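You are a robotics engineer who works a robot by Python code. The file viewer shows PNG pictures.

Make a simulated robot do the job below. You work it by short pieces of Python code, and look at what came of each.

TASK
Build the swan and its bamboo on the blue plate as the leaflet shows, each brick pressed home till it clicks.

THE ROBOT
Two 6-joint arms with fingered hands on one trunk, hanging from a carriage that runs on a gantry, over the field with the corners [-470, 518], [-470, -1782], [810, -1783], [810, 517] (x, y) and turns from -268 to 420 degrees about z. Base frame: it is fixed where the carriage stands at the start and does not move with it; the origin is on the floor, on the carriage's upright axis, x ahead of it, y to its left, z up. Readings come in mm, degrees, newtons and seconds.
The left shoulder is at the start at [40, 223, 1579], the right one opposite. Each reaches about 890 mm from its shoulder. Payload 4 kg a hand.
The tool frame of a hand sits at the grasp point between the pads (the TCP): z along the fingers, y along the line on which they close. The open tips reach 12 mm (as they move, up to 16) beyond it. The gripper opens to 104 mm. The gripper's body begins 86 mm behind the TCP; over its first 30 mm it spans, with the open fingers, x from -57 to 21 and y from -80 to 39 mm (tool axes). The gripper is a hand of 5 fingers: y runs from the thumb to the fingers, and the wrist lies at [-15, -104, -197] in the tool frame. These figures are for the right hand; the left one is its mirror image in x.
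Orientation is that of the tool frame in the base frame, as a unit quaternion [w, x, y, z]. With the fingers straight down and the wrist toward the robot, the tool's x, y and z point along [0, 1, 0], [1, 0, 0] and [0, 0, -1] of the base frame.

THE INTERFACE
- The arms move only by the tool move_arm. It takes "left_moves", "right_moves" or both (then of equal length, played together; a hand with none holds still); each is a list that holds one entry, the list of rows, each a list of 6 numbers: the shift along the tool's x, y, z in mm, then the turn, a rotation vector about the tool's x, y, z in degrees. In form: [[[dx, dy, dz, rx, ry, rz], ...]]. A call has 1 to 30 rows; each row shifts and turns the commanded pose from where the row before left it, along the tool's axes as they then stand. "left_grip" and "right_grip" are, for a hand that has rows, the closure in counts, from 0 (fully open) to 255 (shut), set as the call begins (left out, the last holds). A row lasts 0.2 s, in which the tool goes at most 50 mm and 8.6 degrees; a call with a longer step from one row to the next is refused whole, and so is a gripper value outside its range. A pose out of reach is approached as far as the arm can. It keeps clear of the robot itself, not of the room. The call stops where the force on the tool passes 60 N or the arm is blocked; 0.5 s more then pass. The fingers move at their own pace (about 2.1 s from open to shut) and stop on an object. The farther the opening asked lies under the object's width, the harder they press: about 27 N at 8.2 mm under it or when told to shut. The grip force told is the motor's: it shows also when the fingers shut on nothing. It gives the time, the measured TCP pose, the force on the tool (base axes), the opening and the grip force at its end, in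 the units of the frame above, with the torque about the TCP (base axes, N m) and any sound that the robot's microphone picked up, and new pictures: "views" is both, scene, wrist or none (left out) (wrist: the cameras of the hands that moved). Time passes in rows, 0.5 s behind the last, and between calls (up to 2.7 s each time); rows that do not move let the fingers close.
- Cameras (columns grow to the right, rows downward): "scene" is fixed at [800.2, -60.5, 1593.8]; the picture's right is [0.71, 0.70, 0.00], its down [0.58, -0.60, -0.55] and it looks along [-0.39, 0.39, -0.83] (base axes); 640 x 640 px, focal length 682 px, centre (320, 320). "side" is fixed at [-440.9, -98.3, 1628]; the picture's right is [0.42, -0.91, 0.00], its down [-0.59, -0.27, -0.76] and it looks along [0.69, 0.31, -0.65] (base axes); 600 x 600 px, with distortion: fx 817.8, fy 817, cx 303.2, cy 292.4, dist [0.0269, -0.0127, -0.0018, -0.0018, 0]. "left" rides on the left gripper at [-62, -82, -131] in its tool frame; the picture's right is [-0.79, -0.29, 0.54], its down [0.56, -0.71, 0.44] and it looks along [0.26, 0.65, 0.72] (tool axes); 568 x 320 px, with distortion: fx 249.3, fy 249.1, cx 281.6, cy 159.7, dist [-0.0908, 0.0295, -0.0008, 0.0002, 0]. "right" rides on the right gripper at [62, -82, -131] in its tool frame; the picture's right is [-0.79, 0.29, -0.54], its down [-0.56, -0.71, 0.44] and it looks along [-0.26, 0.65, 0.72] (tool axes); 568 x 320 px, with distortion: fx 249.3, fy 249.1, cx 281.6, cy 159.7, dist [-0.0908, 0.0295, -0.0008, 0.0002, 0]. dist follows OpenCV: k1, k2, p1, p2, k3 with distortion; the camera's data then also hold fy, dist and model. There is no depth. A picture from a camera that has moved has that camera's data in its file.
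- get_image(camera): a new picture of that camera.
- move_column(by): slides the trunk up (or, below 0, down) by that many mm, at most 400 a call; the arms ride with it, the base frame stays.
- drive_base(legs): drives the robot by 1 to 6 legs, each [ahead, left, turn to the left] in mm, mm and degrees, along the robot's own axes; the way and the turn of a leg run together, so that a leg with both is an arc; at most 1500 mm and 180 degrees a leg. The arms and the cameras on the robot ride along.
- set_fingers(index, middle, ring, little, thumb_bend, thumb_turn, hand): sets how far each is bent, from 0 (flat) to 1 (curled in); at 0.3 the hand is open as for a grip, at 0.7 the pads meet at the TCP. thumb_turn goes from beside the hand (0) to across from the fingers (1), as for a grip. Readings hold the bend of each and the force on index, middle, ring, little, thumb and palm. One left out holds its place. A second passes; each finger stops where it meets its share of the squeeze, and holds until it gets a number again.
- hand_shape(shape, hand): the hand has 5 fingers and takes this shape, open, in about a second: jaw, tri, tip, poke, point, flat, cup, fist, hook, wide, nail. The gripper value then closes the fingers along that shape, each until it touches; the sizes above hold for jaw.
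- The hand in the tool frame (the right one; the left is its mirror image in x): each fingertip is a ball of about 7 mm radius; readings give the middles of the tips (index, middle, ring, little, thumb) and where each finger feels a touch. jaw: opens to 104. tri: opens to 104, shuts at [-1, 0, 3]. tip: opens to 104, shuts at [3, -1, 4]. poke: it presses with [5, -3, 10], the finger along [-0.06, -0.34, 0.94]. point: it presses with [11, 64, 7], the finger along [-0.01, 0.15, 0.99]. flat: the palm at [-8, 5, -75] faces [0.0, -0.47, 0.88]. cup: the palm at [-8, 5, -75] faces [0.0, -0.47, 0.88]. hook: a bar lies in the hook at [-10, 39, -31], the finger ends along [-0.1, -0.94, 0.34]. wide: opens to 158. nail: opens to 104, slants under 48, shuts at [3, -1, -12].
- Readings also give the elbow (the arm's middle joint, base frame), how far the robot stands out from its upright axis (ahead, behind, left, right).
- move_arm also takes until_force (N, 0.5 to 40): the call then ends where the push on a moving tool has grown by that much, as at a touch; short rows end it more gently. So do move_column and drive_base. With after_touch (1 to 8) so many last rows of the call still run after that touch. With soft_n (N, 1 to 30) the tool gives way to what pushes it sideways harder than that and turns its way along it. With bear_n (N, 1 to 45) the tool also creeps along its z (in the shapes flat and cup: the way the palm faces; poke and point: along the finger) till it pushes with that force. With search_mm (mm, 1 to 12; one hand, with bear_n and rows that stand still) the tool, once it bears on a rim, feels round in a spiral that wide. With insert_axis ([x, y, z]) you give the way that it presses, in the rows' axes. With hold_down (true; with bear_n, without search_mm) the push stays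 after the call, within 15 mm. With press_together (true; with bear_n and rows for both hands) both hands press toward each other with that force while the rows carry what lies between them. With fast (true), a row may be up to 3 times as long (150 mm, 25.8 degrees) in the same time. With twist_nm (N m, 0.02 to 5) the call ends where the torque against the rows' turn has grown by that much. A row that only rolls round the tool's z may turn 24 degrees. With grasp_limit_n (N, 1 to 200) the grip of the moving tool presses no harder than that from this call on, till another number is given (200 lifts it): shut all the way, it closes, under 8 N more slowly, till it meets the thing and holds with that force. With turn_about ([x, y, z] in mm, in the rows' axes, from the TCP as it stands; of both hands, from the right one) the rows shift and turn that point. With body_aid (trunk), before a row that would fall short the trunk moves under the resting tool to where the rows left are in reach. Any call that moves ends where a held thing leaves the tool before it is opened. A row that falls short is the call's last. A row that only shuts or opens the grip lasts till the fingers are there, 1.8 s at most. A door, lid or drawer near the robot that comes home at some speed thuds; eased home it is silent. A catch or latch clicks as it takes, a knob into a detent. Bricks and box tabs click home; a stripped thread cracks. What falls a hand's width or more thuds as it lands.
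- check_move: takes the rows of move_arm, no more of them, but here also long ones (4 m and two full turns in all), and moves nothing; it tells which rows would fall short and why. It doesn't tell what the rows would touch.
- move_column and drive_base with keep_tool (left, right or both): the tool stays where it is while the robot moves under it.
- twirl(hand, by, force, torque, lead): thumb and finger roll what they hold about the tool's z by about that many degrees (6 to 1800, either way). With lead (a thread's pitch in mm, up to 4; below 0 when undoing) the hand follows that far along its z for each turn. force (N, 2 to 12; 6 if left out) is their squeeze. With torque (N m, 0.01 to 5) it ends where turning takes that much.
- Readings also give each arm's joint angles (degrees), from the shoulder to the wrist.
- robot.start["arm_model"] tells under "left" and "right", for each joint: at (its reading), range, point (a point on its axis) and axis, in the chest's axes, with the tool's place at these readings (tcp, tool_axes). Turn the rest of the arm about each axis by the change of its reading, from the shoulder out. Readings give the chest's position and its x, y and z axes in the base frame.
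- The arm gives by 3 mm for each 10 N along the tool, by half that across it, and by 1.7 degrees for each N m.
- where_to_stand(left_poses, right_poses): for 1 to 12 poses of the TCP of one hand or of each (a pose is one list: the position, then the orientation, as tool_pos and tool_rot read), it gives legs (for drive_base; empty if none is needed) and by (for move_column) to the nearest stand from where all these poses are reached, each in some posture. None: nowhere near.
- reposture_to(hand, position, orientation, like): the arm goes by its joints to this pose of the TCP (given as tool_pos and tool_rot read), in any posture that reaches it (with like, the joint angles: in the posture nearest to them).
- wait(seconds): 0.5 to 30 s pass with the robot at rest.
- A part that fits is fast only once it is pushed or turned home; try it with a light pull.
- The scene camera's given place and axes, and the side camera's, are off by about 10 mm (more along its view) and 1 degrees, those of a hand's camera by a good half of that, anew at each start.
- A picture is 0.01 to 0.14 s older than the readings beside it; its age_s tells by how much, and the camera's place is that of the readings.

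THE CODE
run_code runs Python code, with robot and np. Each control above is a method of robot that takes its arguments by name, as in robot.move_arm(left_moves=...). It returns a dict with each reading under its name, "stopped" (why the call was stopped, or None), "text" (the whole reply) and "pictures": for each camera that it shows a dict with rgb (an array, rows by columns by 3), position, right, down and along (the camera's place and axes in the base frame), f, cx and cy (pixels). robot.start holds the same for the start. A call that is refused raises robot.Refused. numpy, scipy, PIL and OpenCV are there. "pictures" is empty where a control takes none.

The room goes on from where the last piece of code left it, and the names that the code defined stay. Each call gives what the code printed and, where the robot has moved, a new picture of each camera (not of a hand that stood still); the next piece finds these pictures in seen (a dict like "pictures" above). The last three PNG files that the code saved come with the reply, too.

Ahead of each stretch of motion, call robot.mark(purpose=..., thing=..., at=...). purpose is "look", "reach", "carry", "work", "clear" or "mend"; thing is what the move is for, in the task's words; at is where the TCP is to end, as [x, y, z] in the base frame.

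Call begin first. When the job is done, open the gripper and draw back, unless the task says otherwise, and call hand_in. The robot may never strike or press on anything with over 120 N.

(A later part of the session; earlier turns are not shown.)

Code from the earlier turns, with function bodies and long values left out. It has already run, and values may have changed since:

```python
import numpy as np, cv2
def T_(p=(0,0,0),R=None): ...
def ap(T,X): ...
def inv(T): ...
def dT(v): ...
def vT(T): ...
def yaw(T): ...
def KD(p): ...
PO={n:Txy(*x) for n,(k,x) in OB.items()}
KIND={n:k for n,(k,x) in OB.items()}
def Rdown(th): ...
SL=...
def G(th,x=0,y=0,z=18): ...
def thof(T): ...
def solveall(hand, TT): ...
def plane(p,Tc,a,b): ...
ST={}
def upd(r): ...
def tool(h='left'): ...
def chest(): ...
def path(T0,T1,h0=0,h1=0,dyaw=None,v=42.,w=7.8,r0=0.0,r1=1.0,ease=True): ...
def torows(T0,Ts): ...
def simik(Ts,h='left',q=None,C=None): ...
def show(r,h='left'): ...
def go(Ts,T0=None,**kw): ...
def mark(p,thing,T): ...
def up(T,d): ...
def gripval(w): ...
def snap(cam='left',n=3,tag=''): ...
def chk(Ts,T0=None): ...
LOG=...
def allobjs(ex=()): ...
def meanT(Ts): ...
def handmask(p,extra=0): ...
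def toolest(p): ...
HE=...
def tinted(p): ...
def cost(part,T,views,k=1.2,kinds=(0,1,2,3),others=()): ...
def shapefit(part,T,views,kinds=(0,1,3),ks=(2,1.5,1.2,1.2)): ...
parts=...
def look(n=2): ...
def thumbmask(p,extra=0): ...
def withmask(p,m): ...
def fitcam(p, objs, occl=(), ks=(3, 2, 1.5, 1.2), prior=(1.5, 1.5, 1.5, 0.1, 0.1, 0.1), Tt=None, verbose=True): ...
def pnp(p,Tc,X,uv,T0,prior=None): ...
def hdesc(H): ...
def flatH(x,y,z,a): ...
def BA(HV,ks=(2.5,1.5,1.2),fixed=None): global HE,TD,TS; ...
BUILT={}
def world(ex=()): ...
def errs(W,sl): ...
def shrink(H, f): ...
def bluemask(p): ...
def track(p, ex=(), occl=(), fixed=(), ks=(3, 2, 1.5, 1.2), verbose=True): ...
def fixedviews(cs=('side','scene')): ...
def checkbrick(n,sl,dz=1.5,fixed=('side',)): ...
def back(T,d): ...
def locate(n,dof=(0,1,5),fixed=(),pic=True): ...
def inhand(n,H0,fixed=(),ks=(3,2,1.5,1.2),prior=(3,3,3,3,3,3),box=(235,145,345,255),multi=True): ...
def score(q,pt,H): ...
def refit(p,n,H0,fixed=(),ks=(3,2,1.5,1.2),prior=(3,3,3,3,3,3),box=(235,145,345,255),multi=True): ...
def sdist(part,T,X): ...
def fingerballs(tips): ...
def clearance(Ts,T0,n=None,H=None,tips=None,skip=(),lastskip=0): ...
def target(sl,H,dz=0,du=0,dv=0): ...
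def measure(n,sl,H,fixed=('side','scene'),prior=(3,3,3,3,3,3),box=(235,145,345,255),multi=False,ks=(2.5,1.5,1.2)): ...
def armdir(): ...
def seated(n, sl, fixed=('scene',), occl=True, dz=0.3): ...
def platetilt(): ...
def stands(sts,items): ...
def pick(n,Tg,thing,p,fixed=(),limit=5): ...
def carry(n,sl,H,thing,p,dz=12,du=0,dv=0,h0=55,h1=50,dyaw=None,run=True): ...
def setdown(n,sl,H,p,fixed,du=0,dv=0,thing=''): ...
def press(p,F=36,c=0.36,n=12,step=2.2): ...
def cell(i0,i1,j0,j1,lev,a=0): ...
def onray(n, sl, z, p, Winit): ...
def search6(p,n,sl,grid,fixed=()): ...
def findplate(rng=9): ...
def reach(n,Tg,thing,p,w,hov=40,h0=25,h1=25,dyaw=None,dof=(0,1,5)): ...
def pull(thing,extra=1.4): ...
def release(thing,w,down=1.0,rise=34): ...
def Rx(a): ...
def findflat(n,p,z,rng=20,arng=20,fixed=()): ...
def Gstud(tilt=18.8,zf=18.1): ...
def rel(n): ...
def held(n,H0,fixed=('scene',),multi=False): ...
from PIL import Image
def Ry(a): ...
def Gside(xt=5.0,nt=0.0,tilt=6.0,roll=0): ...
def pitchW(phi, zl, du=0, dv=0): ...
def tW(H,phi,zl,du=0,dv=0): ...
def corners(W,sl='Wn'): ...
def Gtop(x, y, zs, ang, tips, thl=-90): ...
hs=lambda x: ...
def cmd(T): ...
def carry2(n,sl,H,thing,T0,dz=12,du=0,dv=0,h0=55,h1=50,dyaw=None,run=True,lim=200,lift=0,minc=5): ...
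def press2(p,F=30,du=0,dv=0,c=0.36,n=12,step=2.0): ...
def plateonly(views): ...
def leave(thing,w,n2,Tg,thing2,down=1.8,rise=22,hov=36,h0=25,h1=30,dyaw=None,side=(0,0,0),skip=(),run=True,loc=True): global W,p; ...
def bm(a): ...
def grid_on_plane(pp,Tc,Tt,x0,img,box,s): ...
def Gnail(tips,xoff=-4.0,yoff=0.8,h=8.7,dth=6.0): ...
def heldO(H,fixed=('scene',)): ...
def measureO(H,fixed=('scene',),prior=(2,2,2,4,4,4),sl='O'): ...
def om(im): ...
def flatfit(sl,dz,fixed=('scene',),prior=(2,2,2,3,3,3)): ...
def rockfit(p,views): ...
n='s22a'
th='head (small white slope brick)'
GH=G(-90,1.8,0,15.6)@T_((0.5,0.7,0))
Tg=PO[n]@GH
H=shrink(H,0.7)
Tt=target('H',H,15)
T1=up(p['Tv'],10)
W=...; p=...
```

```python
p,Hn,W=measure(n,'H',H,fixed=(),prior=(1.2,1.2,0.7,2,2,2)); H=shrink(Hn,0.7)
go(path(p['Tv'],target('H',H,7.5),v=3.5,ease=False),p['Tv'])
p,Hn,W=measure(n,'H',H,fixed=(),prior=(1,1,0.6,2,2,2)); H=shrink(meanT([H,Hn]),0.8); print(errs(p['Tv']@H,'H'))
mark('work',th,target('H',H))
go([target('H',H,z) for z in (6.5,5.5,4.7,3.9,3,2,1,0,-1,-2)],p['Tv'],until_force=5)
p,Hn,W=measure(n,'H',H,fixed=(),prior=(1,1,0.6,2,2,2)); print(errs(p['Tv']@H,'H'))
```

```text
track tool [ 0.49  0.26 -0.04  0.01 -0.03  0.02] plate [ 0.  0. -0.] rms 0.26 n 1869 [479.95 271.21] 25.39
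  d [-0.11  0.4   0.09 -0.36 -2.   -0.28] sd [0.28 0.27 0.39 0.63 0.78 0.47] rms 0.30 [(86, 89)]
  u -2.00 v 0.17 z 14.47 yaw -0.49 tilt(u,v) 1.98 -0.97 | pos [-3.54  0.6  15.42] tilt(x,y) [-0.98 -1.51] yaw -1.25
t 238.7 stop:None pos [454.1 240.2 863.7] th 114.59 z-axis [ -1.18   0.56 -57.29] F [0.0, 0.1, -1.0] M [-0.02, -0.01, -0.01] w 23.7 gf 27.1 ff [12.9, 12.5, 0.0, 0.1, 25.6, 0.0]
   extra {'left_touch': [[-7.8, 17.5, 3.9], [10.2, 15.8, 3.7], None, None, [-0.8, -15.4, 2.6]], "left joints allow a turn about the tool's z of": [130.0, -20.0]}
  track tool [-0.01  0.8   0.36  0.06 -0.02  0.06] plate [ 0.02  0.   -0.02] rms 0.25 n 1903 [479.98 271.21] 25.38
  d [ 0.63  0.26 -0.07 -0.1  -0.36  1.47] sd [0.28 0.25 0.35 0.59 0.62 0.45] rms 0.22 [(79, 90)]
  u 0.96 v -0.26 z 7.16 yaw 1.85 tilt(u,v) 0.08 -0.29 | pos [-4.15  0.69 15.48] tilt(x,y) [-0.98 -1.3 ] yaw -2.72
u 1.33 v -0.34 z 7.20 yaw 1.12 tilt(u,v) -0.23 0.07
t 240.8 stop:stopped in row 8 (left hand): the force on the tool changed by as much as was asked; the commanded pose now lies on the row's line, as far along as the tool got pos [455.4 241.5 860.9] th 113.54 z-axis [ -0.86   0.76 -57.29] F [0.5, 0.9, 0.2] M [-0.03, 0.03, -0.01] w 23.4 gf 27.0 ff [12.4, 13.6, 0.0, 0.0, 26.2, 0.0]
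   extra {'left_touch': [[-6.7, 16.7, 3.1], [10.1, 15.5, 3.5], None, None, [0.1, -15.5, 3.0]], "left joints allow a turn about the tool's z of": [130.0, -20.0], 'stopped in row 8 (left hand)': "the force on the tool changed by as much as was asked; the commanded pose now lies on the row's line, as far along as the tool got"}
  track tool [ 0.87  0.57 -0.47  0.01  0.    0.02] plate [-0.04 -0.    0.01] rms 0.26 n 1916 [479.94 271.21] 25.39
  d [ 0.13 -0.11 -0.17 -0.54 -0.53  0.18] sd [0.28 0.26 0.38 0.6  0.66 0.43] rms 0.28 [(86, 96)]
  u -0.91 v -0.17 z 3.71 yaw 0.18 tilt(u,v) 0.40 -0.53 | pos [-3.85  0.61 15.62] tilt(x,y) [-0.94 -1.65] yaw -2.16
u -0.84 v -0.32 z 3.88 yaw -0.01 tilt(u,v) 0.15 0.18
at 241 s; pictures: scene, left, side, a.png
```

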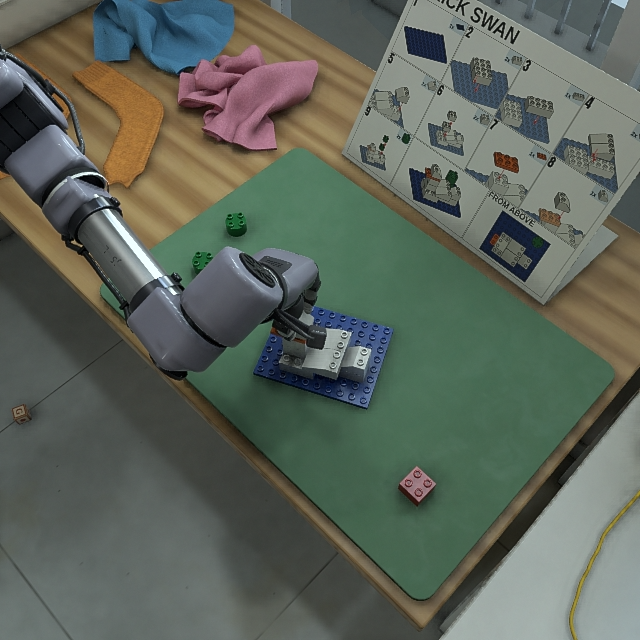

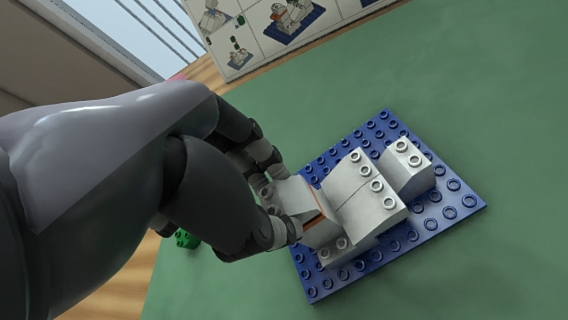

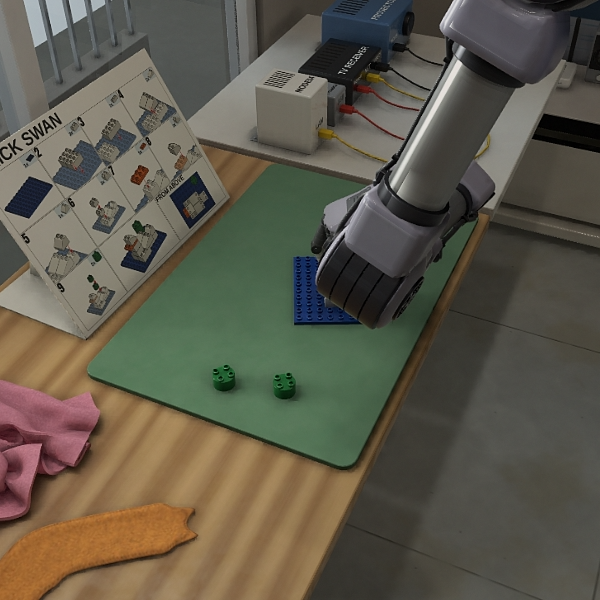

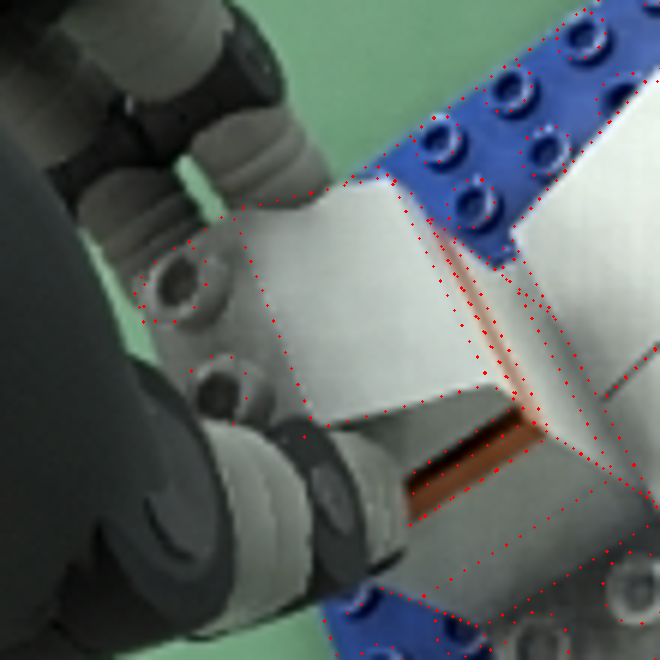

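```python
r=press2(p,28,du=-0.8,dv=-0.1,n=13,c=0.33)
p,W=seated(n,'H',fixed=(),dz=0.3)
```

```text
t 243.6 stop:stopped in row 11 (left hand): the force on the tool changed by as much as was asked; the commanded pose now lies on the row's line, as far along as the tool got pos [454.2 240.2 854.8] th 113.43 z-axis [ -0.82   1.12 -57.28] F [0.4, 0.3, 5.1] M [-0.01, 0.02, 0.0] w 24.1 gf 27.1 ff [13.3, 14.3, 0.0, 0.0, 27.6, 0.0]
   extra {'left_touch': [[-7.0, 16.3, 2.8], [10.3, 15.3, 4.3], None, None, [1.1, -15.1, 3.1]], "left joints allow a turn about the tool's z of": [120.0, -30.0], 'heard': 'click', 'stopped in row 11 (left hand)': "the force on the tool changed by as much as was asked; the commanded pose now lies on the row's line, as far along as the tool got"}
[[-6.7, 20.5, 3.4], [10.2, 20.6, 3.8], [27.0, -4.1, -65.1], [43.7, -6.9, -69.3], [0.3, -19.9, 2.9]]
HEARD click
  track tool [ 0.52  0.63 -0.44 -0.02 -0.    0.01] plate [-0.57 -0.57 -0.5 ] rms 0.27 n 1896 [479.37 270.64] 24.89
  d [-0.46 -0.08 -0.58  0.12 -1.08 -0.19] sd [0.54 0.52 0.84 0.71 0.76 0.52] rms 0.26 [(87, 93)]
  u 0.45 v -0.12 z -0.28 yaw -0.19 tilt(u,v) 1.03 -0.35 | pos [-3.61  0.19 14.47] tilt(x,y) [-1.25 -1.81] yaw -1.36
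at 244 s; pictures: scene, left, side, a.png
```

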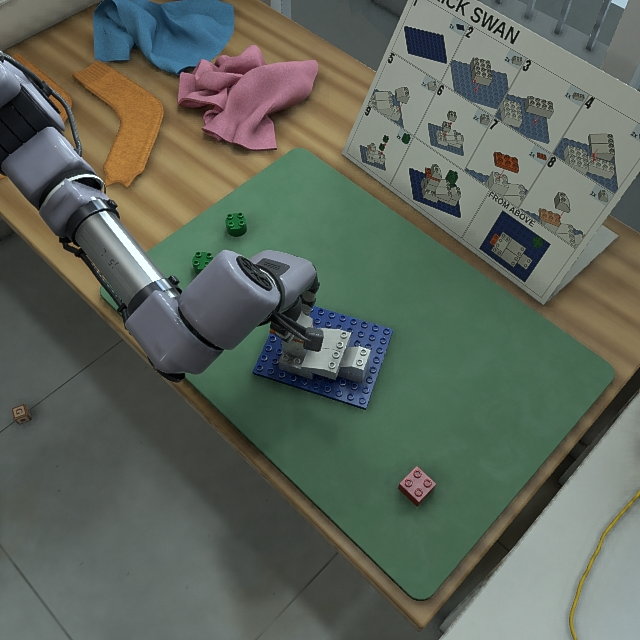

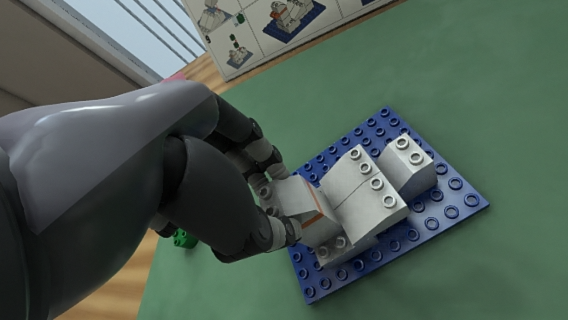

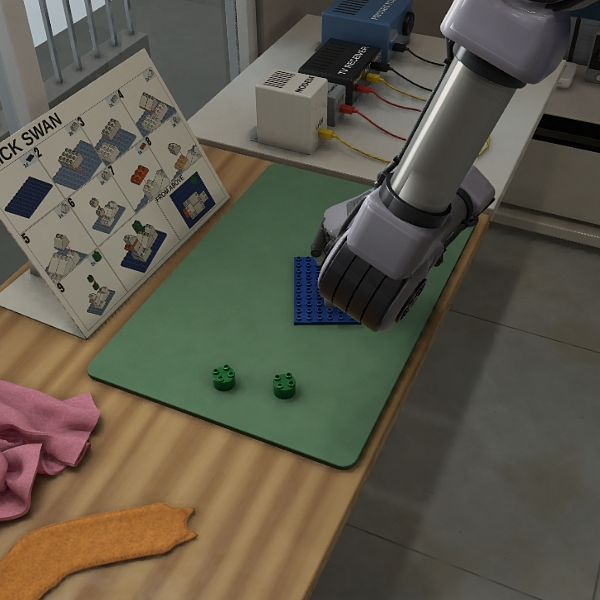

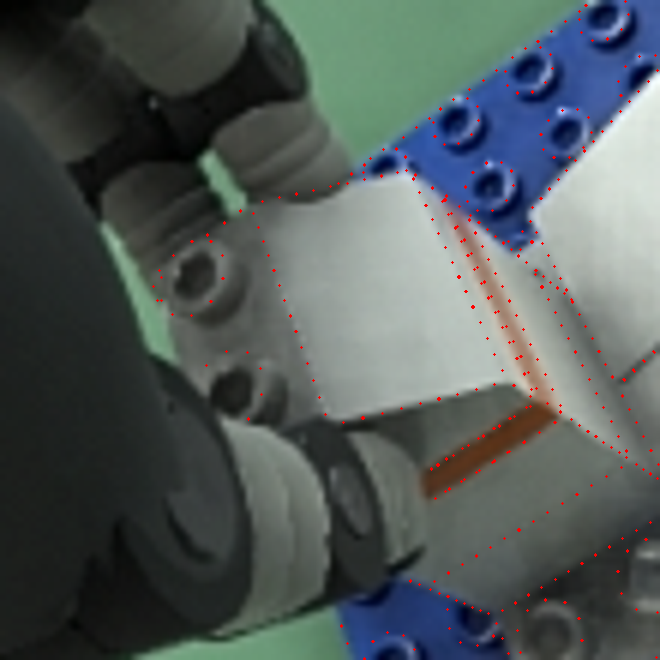

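```python
BUILT['H']='s22a'
pf=LOG[-1]
f=pull(th); print('pull',f)
po=[q for q in LOG[-12:] if 'Tv' in q and np.linalg.norm(q['Tv'][:3,3]-[737,161,818])<6][0]
I1=grid_on_plane(pf,pf['Tv']@HE,pf['Tv'],-9,pf['rgb'],(200,170,320,290),8); I2=grid_on_plane(po,po['Tv']@HE,po['Tv'],-9,po['rgb'],(200,170,320,290),8)
S=Image.new('RGB',(1920,960)); S.paste(I1,(0,0)); S.paste(I2,(960,0)); S.save('b.png')
P=PO['plate']; C=chest()
items=[('g1_%d'%t,T_(PO['g1'][:3,3]+[0,0,50],Rdown(t))) for t in (58,70,90,110,128,148)]+[('g2_%d'%t,T_(PO['g2'][:3,3]+[0,0,50],Rdown(t))) for t in (70,90,110,128,144)]+[('G_%d'%t,T_((P@SL['G1'])[:3,3]+[0,0,20],Rdown(t))) for t in (25,45,80,100,115,135)]
stands([(C[0,3],C[1,3],C[2,3],yaw(C))],items)
```

```text
t 245.4 stop:None pos [454.4 238.8 857. ] th 113.42 z-axis [ -0.84   0.65 -57.29] F [-0.8, 0.4, -0.9] M [0.03, 0.03, 0.05] w 24.2 gf 26.9 ff [13.1, 13.8, 0.0, 0.1, 26.5, 0.1]
   extra {'left_mean force': [-0.35, -0.1, -0.64], 'left_touch': [[-6.8, 17.1, 2.7], [9.5, 15.8, 4.0], None, None, [0.9, -15.6, 2.5]], 'right_mean force': [-0.12, -0.13, 0.12], "left joints allow a turn about the tool's z of": [130.0, -20.0]}
pull -0.64
['g1_58', 'g1_70', 'g1_90', 'g1_110', 'g1_128', 'g1_148', 'g2_70', 'g2_90', 'g2_110', 'g2_128', 'g2_144', 'G_25', 'G_45', 'G_80', 'G_100', 'G_115', 'G_135']
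(np.float64(202.2), np.float64(-227.2), np.float64(1411.6), np.float64(-2.097556897858355)) -2(q2 28,q6 -37) 2(q2 25,q6 -46) 7(q2 22,q6 -61) 12(q2 21,q6 -76) 16(q2 23,q6 -87) 9(q2 28,q6 -96) -7(q2 39,q6 -38) 1(q2 37,q6 -52) 5(q2 37,q6 -66) 9(q2 40,q6 -76) 7(q2 43,q6 -81) 12(q2 39,q6 -22) 25(q2 34,q6 -35) 47(q2 28,q6 -62) 39(q2 26,q6 -75) 30(q2 25,q6 -84) 22(q2 25,q6 -92)
at 245 s; pictures: scene, side, b.png
```

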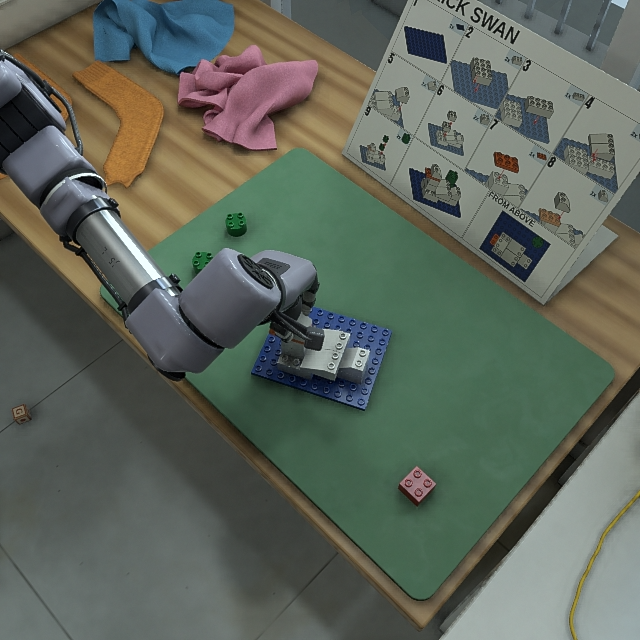

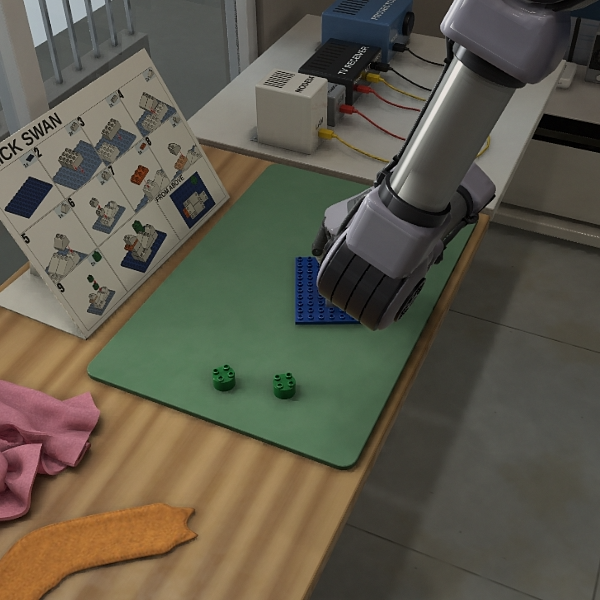

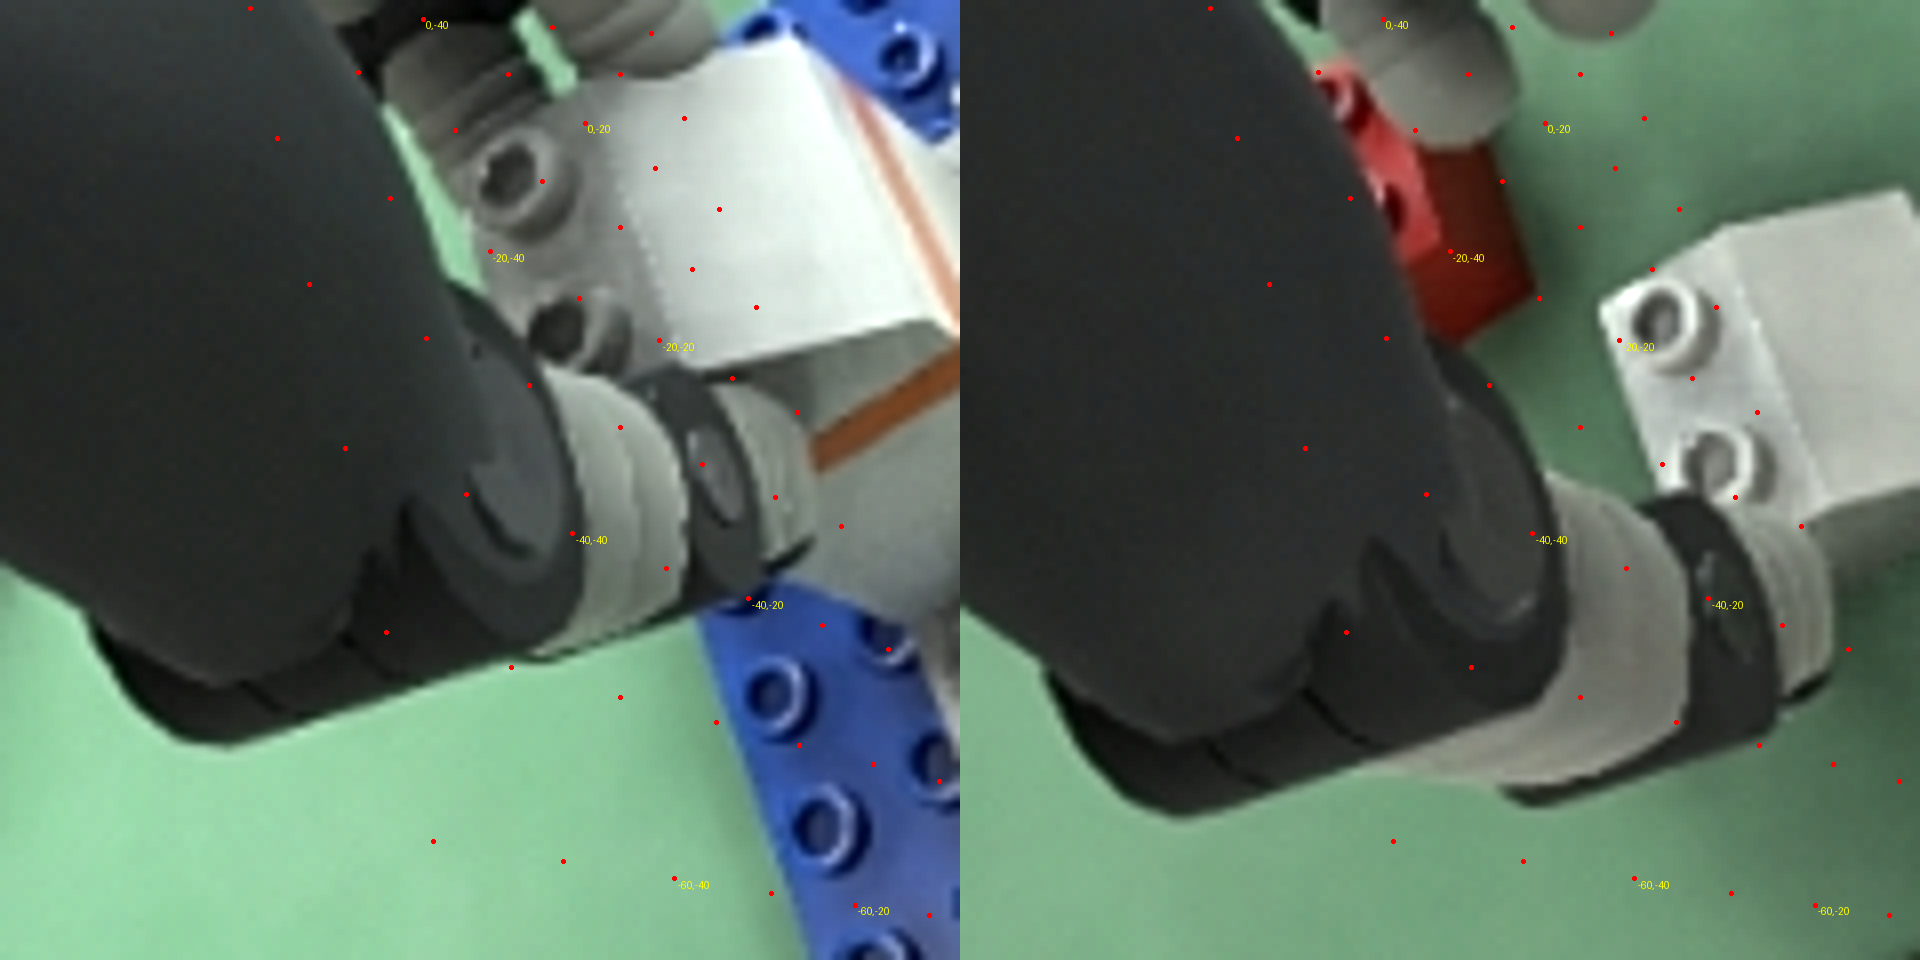

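```python
thp=th; n='g1'; pt=parts[KIND[n]]; th='first bamboo brick (green round)'
GR=G(96,0,0,19.2)@T_((-1.2,-0.2,0)); Tg=PO[n]@GR; print(thof(Tg))
leave(thp,46,n,Tg,th,down=1.8,rise=27,hov=36,h0=8,h1=45,skip=())
```

```text
133.5976229285318
  clearance (fingers, load): {}
  rows 12 every row is in reach
  ik: end [-49.  26. 110.  -0. -91. 151.] err 0.0 step 7 margin 9 q6min 91
t 246.8 stop:None pos [453.4 237.9 885.1] th 113.43 z-axis [ -0.72   0.67 -57.29] F [-0.1, -0.7, 0.7] M [-0.02, -0.01, 0.0] w 47.4 gf 0.0 ff [0.1, 0.1, 0.0, 0.0, 0.1, 0.0]
   extra {"left joints allow a turn about the tool's z of": [110.0, -10.0]}
t 248.7 stop:None pos [250.7 252.6 828.1] th 133.18 z-axis [ -0.11  -0.04 -57.3 ] F [-0.4, -0.2, 0.4] M [0.01, 0.03, -0.01] w 47.4 gf 0.0 ff [0.1, 0.0, 0.1, 0.1, 0.0, 0.0]
   extra {"left joints allow a turn about the tool's z of": [60.0, -20.0]}
[[-8.1, 30.2, 4.1], [10.7, 29.2, 3.6], [26.8, -6.9, -56.4], [42.0, -10.2, -62.2], [-0.7, -31.0, 2.9]] [-49.7, 26.5, 0.0, 110.4, -0.1, -91.2, 151.1]
  cam d [-0.3   0.11 -0.01 -0.03 -0.02  0.01] sd [0.11 0.14 0.19 0.08 0.07 0.05] rms 0.26 n 205
  d [ 0.13 -0.13  0.03] sd [0.11 0.12 0.81] rms 0.27 [(73, 75), (95, 97), (95, 96)]
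  in tool: pos [ 0.75 -2.87 57.21] tilt(x,y) [-0.12 -0.11] yaw 5.53
[251.99 249.56 770.45] 37.631819540613094 [251.86 249.69 770.45] 37.59762292853177
at 249 s; pictures: scene, left, side, a.png
```

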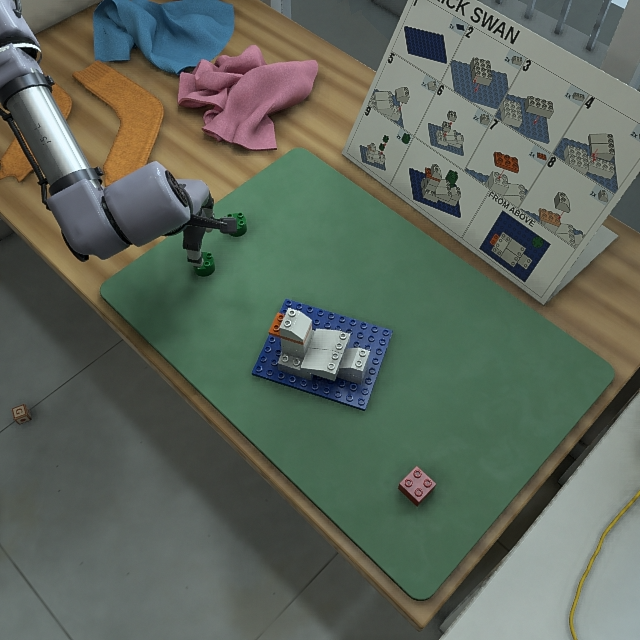

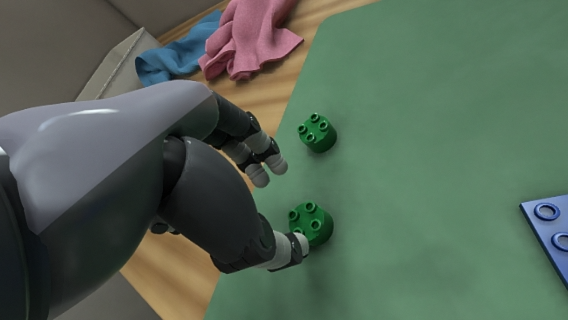

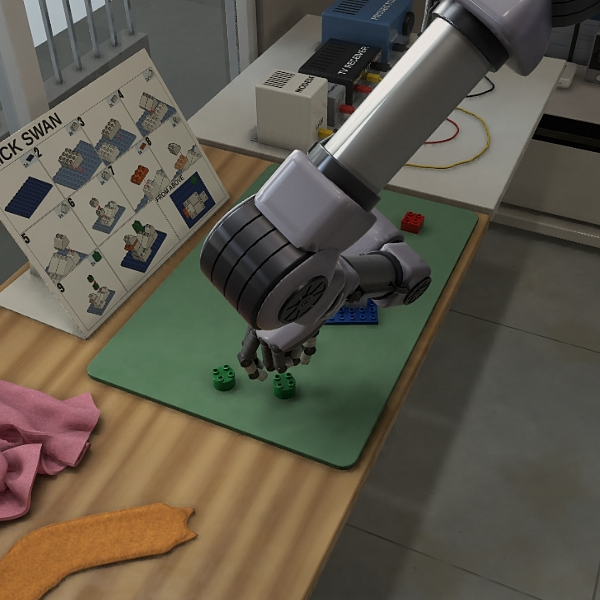

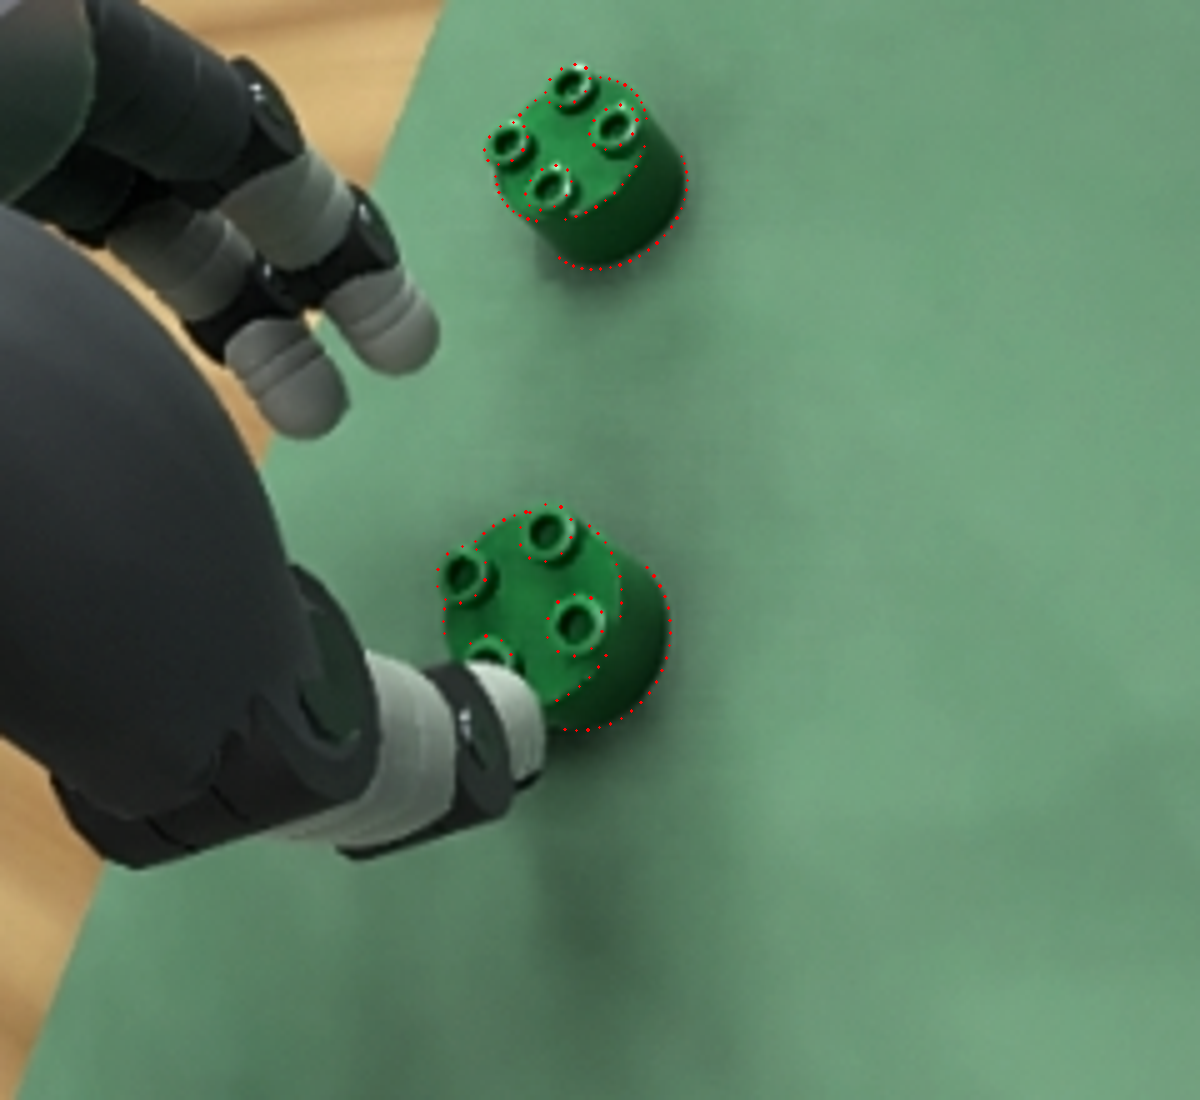

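```python
PO[n]=W; GR=G(96,0,0,18.6)@T_((-1.0,-0.2,0)); Tg=PO[n]@GR
plateonly(fixedviews(('scene',)))
p,H=pick(n,Tg,th,p)
print(ap(inv(H),np.array(ST['left_fingertips'])[[0,1,4]]).round(1))
```

```text
d [ 0.39 -1.84 -0.11] sd [0.08 0.08 0.07] rms 0.27 [(683, 708)]
  plate [479.76 268.81 770.45] 24.778955843491637
t 249.9 stop:None pos [253.7 248.5 789. ] th 133.69 z-axis [ -0.26   0.02 -57.3 ] F [-0.7, 0.1, 0.4] M [0.02, 0.01, -0.03] w 47.4 gf 0.0 ff [0.0, 0.0, 0.1, 0.0, 0.0, 0.0]
   extra {"left joints allow a turn about the tool's z of": [110.0, -20.0]}
t 251.4 stop:None pos [254.4 248.9 789.3] th 133.79 z-axis [ -0.21  -0.09 -57.3 ] F [0.5, 0.1, 1.0] M [0.01, 0.02, -0.01] w 25.8 gf 3.9 ff [0.7, 2.2, 0.0, 0.0, 3.7, 0.0]
   extra {'left_mean force': [-0.1, -0.01, -0.28], 'left_touch': [[-5.0, 12.2, 4.1], [7.5, 13.2, 3.7], None, None, [0.1, -17.3, 3.3]], 'right_mean force': [0.04, 0.35, 0.04], "left joints allow a turn about the tool's z of": [110.0, -20.0]}
[[-7.5, 19.0, 4.1], [10.8, 17.7, 4.5], [26.2, -7.3, -57.2], [41.9, -10.5, -62.3], [0.3, -23.0, 2.9]]
  cam d [-0.59  1.07 -0.34 -0.   -0.01  0.05] sd [0.09 0.15 0.19 0.06 0.06 0.06] rms 0.32 n 124
  before grip pos [ 0.92  1.75 18.25] tilt(x,y) [-0.05 -0.06] yaw 6.10
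  scores [0.45, 0.44, 0.44, 0.38]
  d [-0.48  0.04 -0.62 -0.17  0.19  0.45] sd [0.77 0.49 1.02 1.04 0.78 1.09] rms 0.22 [(63, 66)]
  pos [ 1.17 -1.07 19.31] tilt(x,y) [ 1.17 -0.49] yaw 3.72
[[  7.   20.4  15.6]
 [-11.1  18.   14.8]
 [  2.  -22.   16.2]]
at 251 s; pictures: scene, left, side, a.png
```

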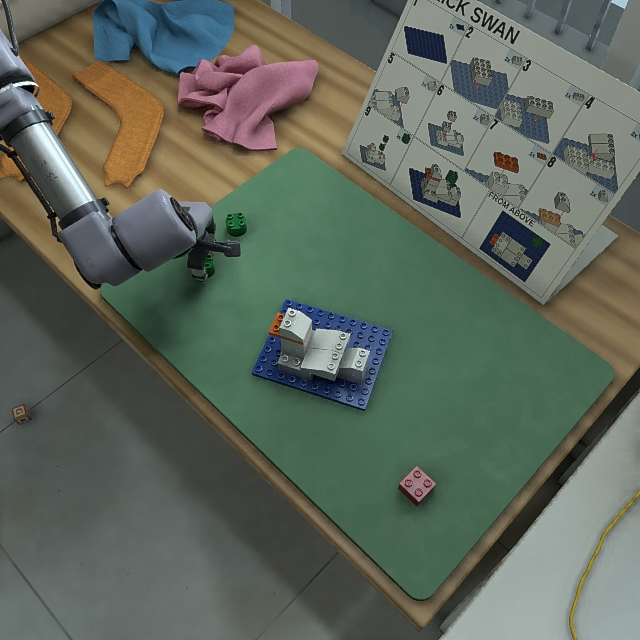

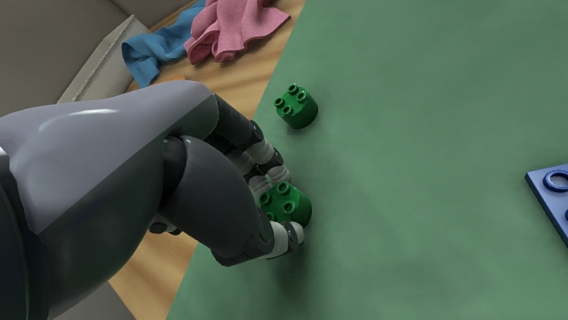

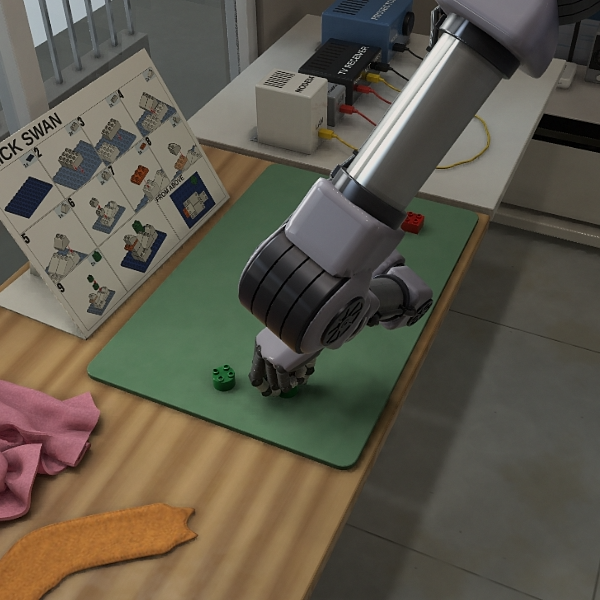

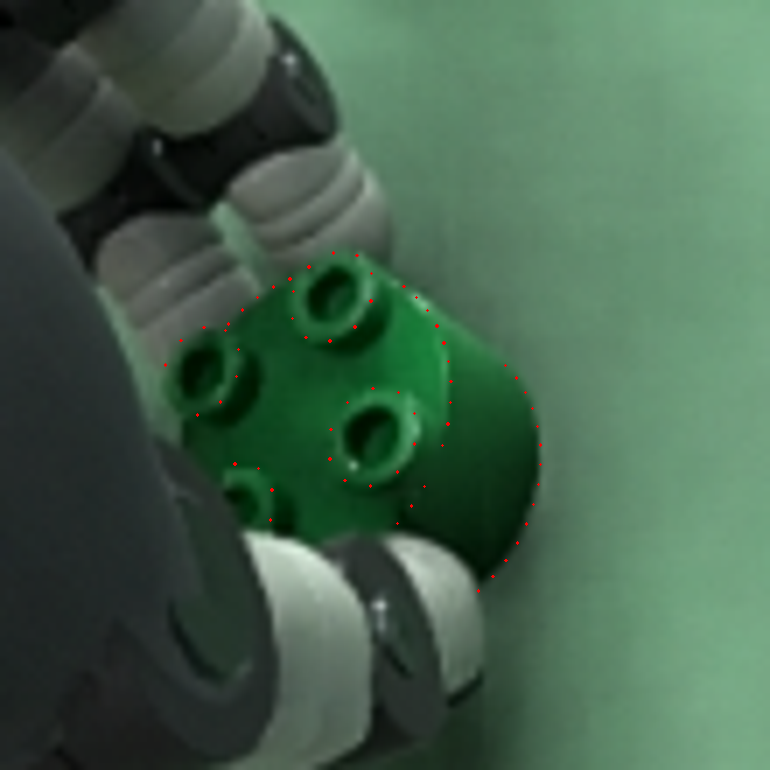

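```python
def handballs(w):
    e=(w-24)/2
    B=[(0,-20-e,3,8),(0,-24.5-e,-8,9.5),(0,-29-e*.9,-19,11),(0,-33-e*.7,-33,11.5),(0,-38-e*.4,-48,13),(0,-42,-65,17),(0,-45,-85,24),
       (27,-5,-58,10),(43,-8,-64,10),(30,15,-45,11),(47,10,-52,11),(30,32,-60,12),(48,28,-66,12),(10,0,-95,42),(-62,-82,-131,28),(15,-104,-197,70)]
    for x in (-7.5,10): B+=[(x,20+e,4,8),(x,26+e,-5,9.5),(x,32+e*.9,-14,10.5),(x,38+e*.7,-28,11),(x,44+e*.5,-42,12),(x,42,-65,13)]
    return np.array(B,float)
def clear2(Ts,T0,w,n=None,H=None,skip=()):
    B=handballs(w); inb={v:k for k,v in BUILT.items()}; res={}; seq=[]
    for A_,B_ in zip([T0]+Ts[:-1],Ts):
        d=vT(inv(A_)@B_); seq+=[A_@dT(d*f_) for f_ in (0.25,0.5,0.75,1)]
    for k in PO:
        if k==n or k in skip: continue
        T=PO['plate']@SL[inb[k]] if k in inb else PO[k]; q_=parts[KIND[k]]; m1=m2=1e3; b=None
        for Tt in seq:
            dd=sdist(q_,T,ap(Tt,B[:,:3]))-B[:,3]
            if dd.min()<m1: m1=dd.min(); b=int(dd.argmin())
            if n is not None: hp=parts[KIND[n]]; m2=min(m2,sdist(q_,T,ap(Tt@H,hp.P[hp.K<2])).min())
        if min(m1,m2)<16: res[k]=(round(float(m1),1),b,round(float(m2),1))
    print('  clear2',res)
def bow(Ts,vec,pw=1.0):
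    N=len(Ts); return [T_(np.array(vec)*np.sin(np.pi*((k+1)/N)**pw))@T for k,T in enumerate(Ts)]
H=shrink(meanT([H,H,T_((0,0,-1.5))@H]),0.6); H=meanT([H]); print(hdesc(H))
T0=p['Tv']; T1=up(T0,6); Tt=target('G1',H,15,du=2,dv=5)
Ts=[T1]+bow(path(T1,Tt,45,55,r0=.08,r1=.92),(-12,38,0),1.3); clear2(Ts,T0,24,n,H); chk(Ts,T0)
print(np.array([np.r_[T[:3,3],thof(T)] for T in Ts]).round(1))
clear2([target('G1',H,-3)],Tt,24,n,H); clear2([T_(P[:3,1]*3)@target('G1',H,40)],T_(P[:3,1]*3)@target('G1',H,-3),40,n,H)
```

```text
pos [ 1.05 -1.02 18.81] tilt(x,y) [ 0.7  -0.29] yaw 3.72
  clear2 {'plate': (18.3, 0, 10.5), 's23a': (15.2, 1, 25.4)}
  rows 9 every row is in reach
  ik: end [ -7.  27.  76.  -6. -88. 121.] err 0.0 step 9 margin 20 q6min 88
[[253.9 248.9 794.7 133.7]
 [262.5 260.9 810.8 133.6]
 [295.  284.8 826.5 131.6]
 [329.9 309.  835.2 129. ]
 [366.4 330.1 840.1 126.2]
 [405.  345.5 841.8 123.3]
 [445.9 353.5 839.1 120.7]
 [487.3 353.6 827.3 118.6]
 [503.2 339.1 810.7 118.5]]
  clear2 {'plate': (0.8, 0, -3.0), 'b24': (14.3, 2, 32.2), 's23a': (7.9, 2, 20.1), 's22b': (7.5, 3, 32.2)}
  clear2 {'plate': (10.9, 0, 3.2), 'b24': (15.3, 1, 35.2), 's23a': (9.2, 2, 22.7), 's22b': (6.3, 2, 35.2)}
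at 251 s; pictures: scene, side
```

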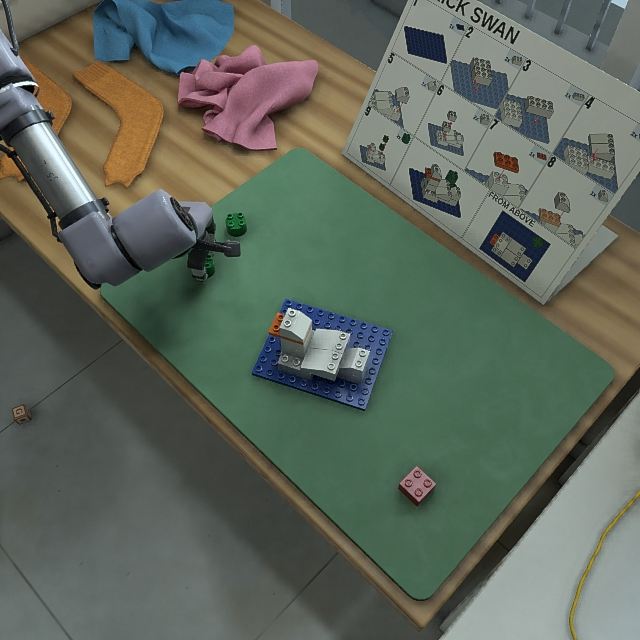

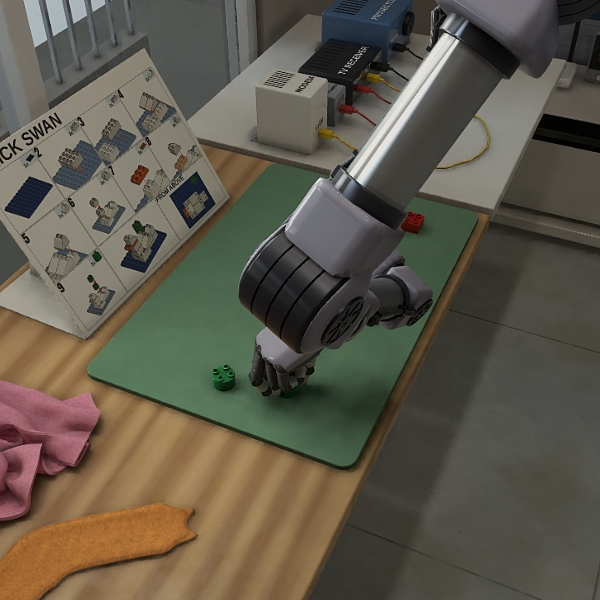

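```python
mark('carry',th,target('G1',H)); go(Ts,T0,grasp_limit_n=200); print(ST['left_fingertips'])
p,Hn,W=measure(n,'G1',H,fixed=('side',),prior=(1.5,1.5,1,2,2,3))
```

```text
t 253.8 stop:None pos [503.7 340.9 811. ] th 118.60 z-axis [  0.91   0.59 -57.29] F [0.5, 0.5, 0.1] M [0.0, 0.01, -0.03] w 21.1 gf 26.7 ff [12.1, 13.8, 0.1, 0.0, 25.1, 0.1]
   extra {'left_touch': [[-5.5, 13.6, 3.8], [7.3, 13.1, 3.8], None, None, [0.5, -16.0, 3.6]], "left joints allow a turn about the tool's z of": [100.0, -70.0]}
[[-6.3, 18.1, 4.6], [11.2, 17.0, 4.1], [28.0, -5.5, -64.5], [42.7, -6.4, -69.6], [-0.2, -21.5, 3.2]]
  track tool [ 1.08  0.6   0.27 -0.   -0.02  0.01] plate [ 0.04  0.02 -0.03] rms 0.20 n 1316 [479.8  268.82] 24.75
  d [ 0.04  0.55  0.47 -0.45  0.31  1.11] sd [0.37 0.39 0.32 1.   0.86 1.39] rms 0.39 [(54, 60), (70, 99)]
  u 4.00 v 6.64 z 15.63 yaw 1.20 tilt(u,v) 0.17 0.46 | pos [ 0.75 -0.56 18.34] tilt(x,y) [ 1.18 -0.53] yaw 2.62
at 254 s; pictures: scene, left, side, a.png
```

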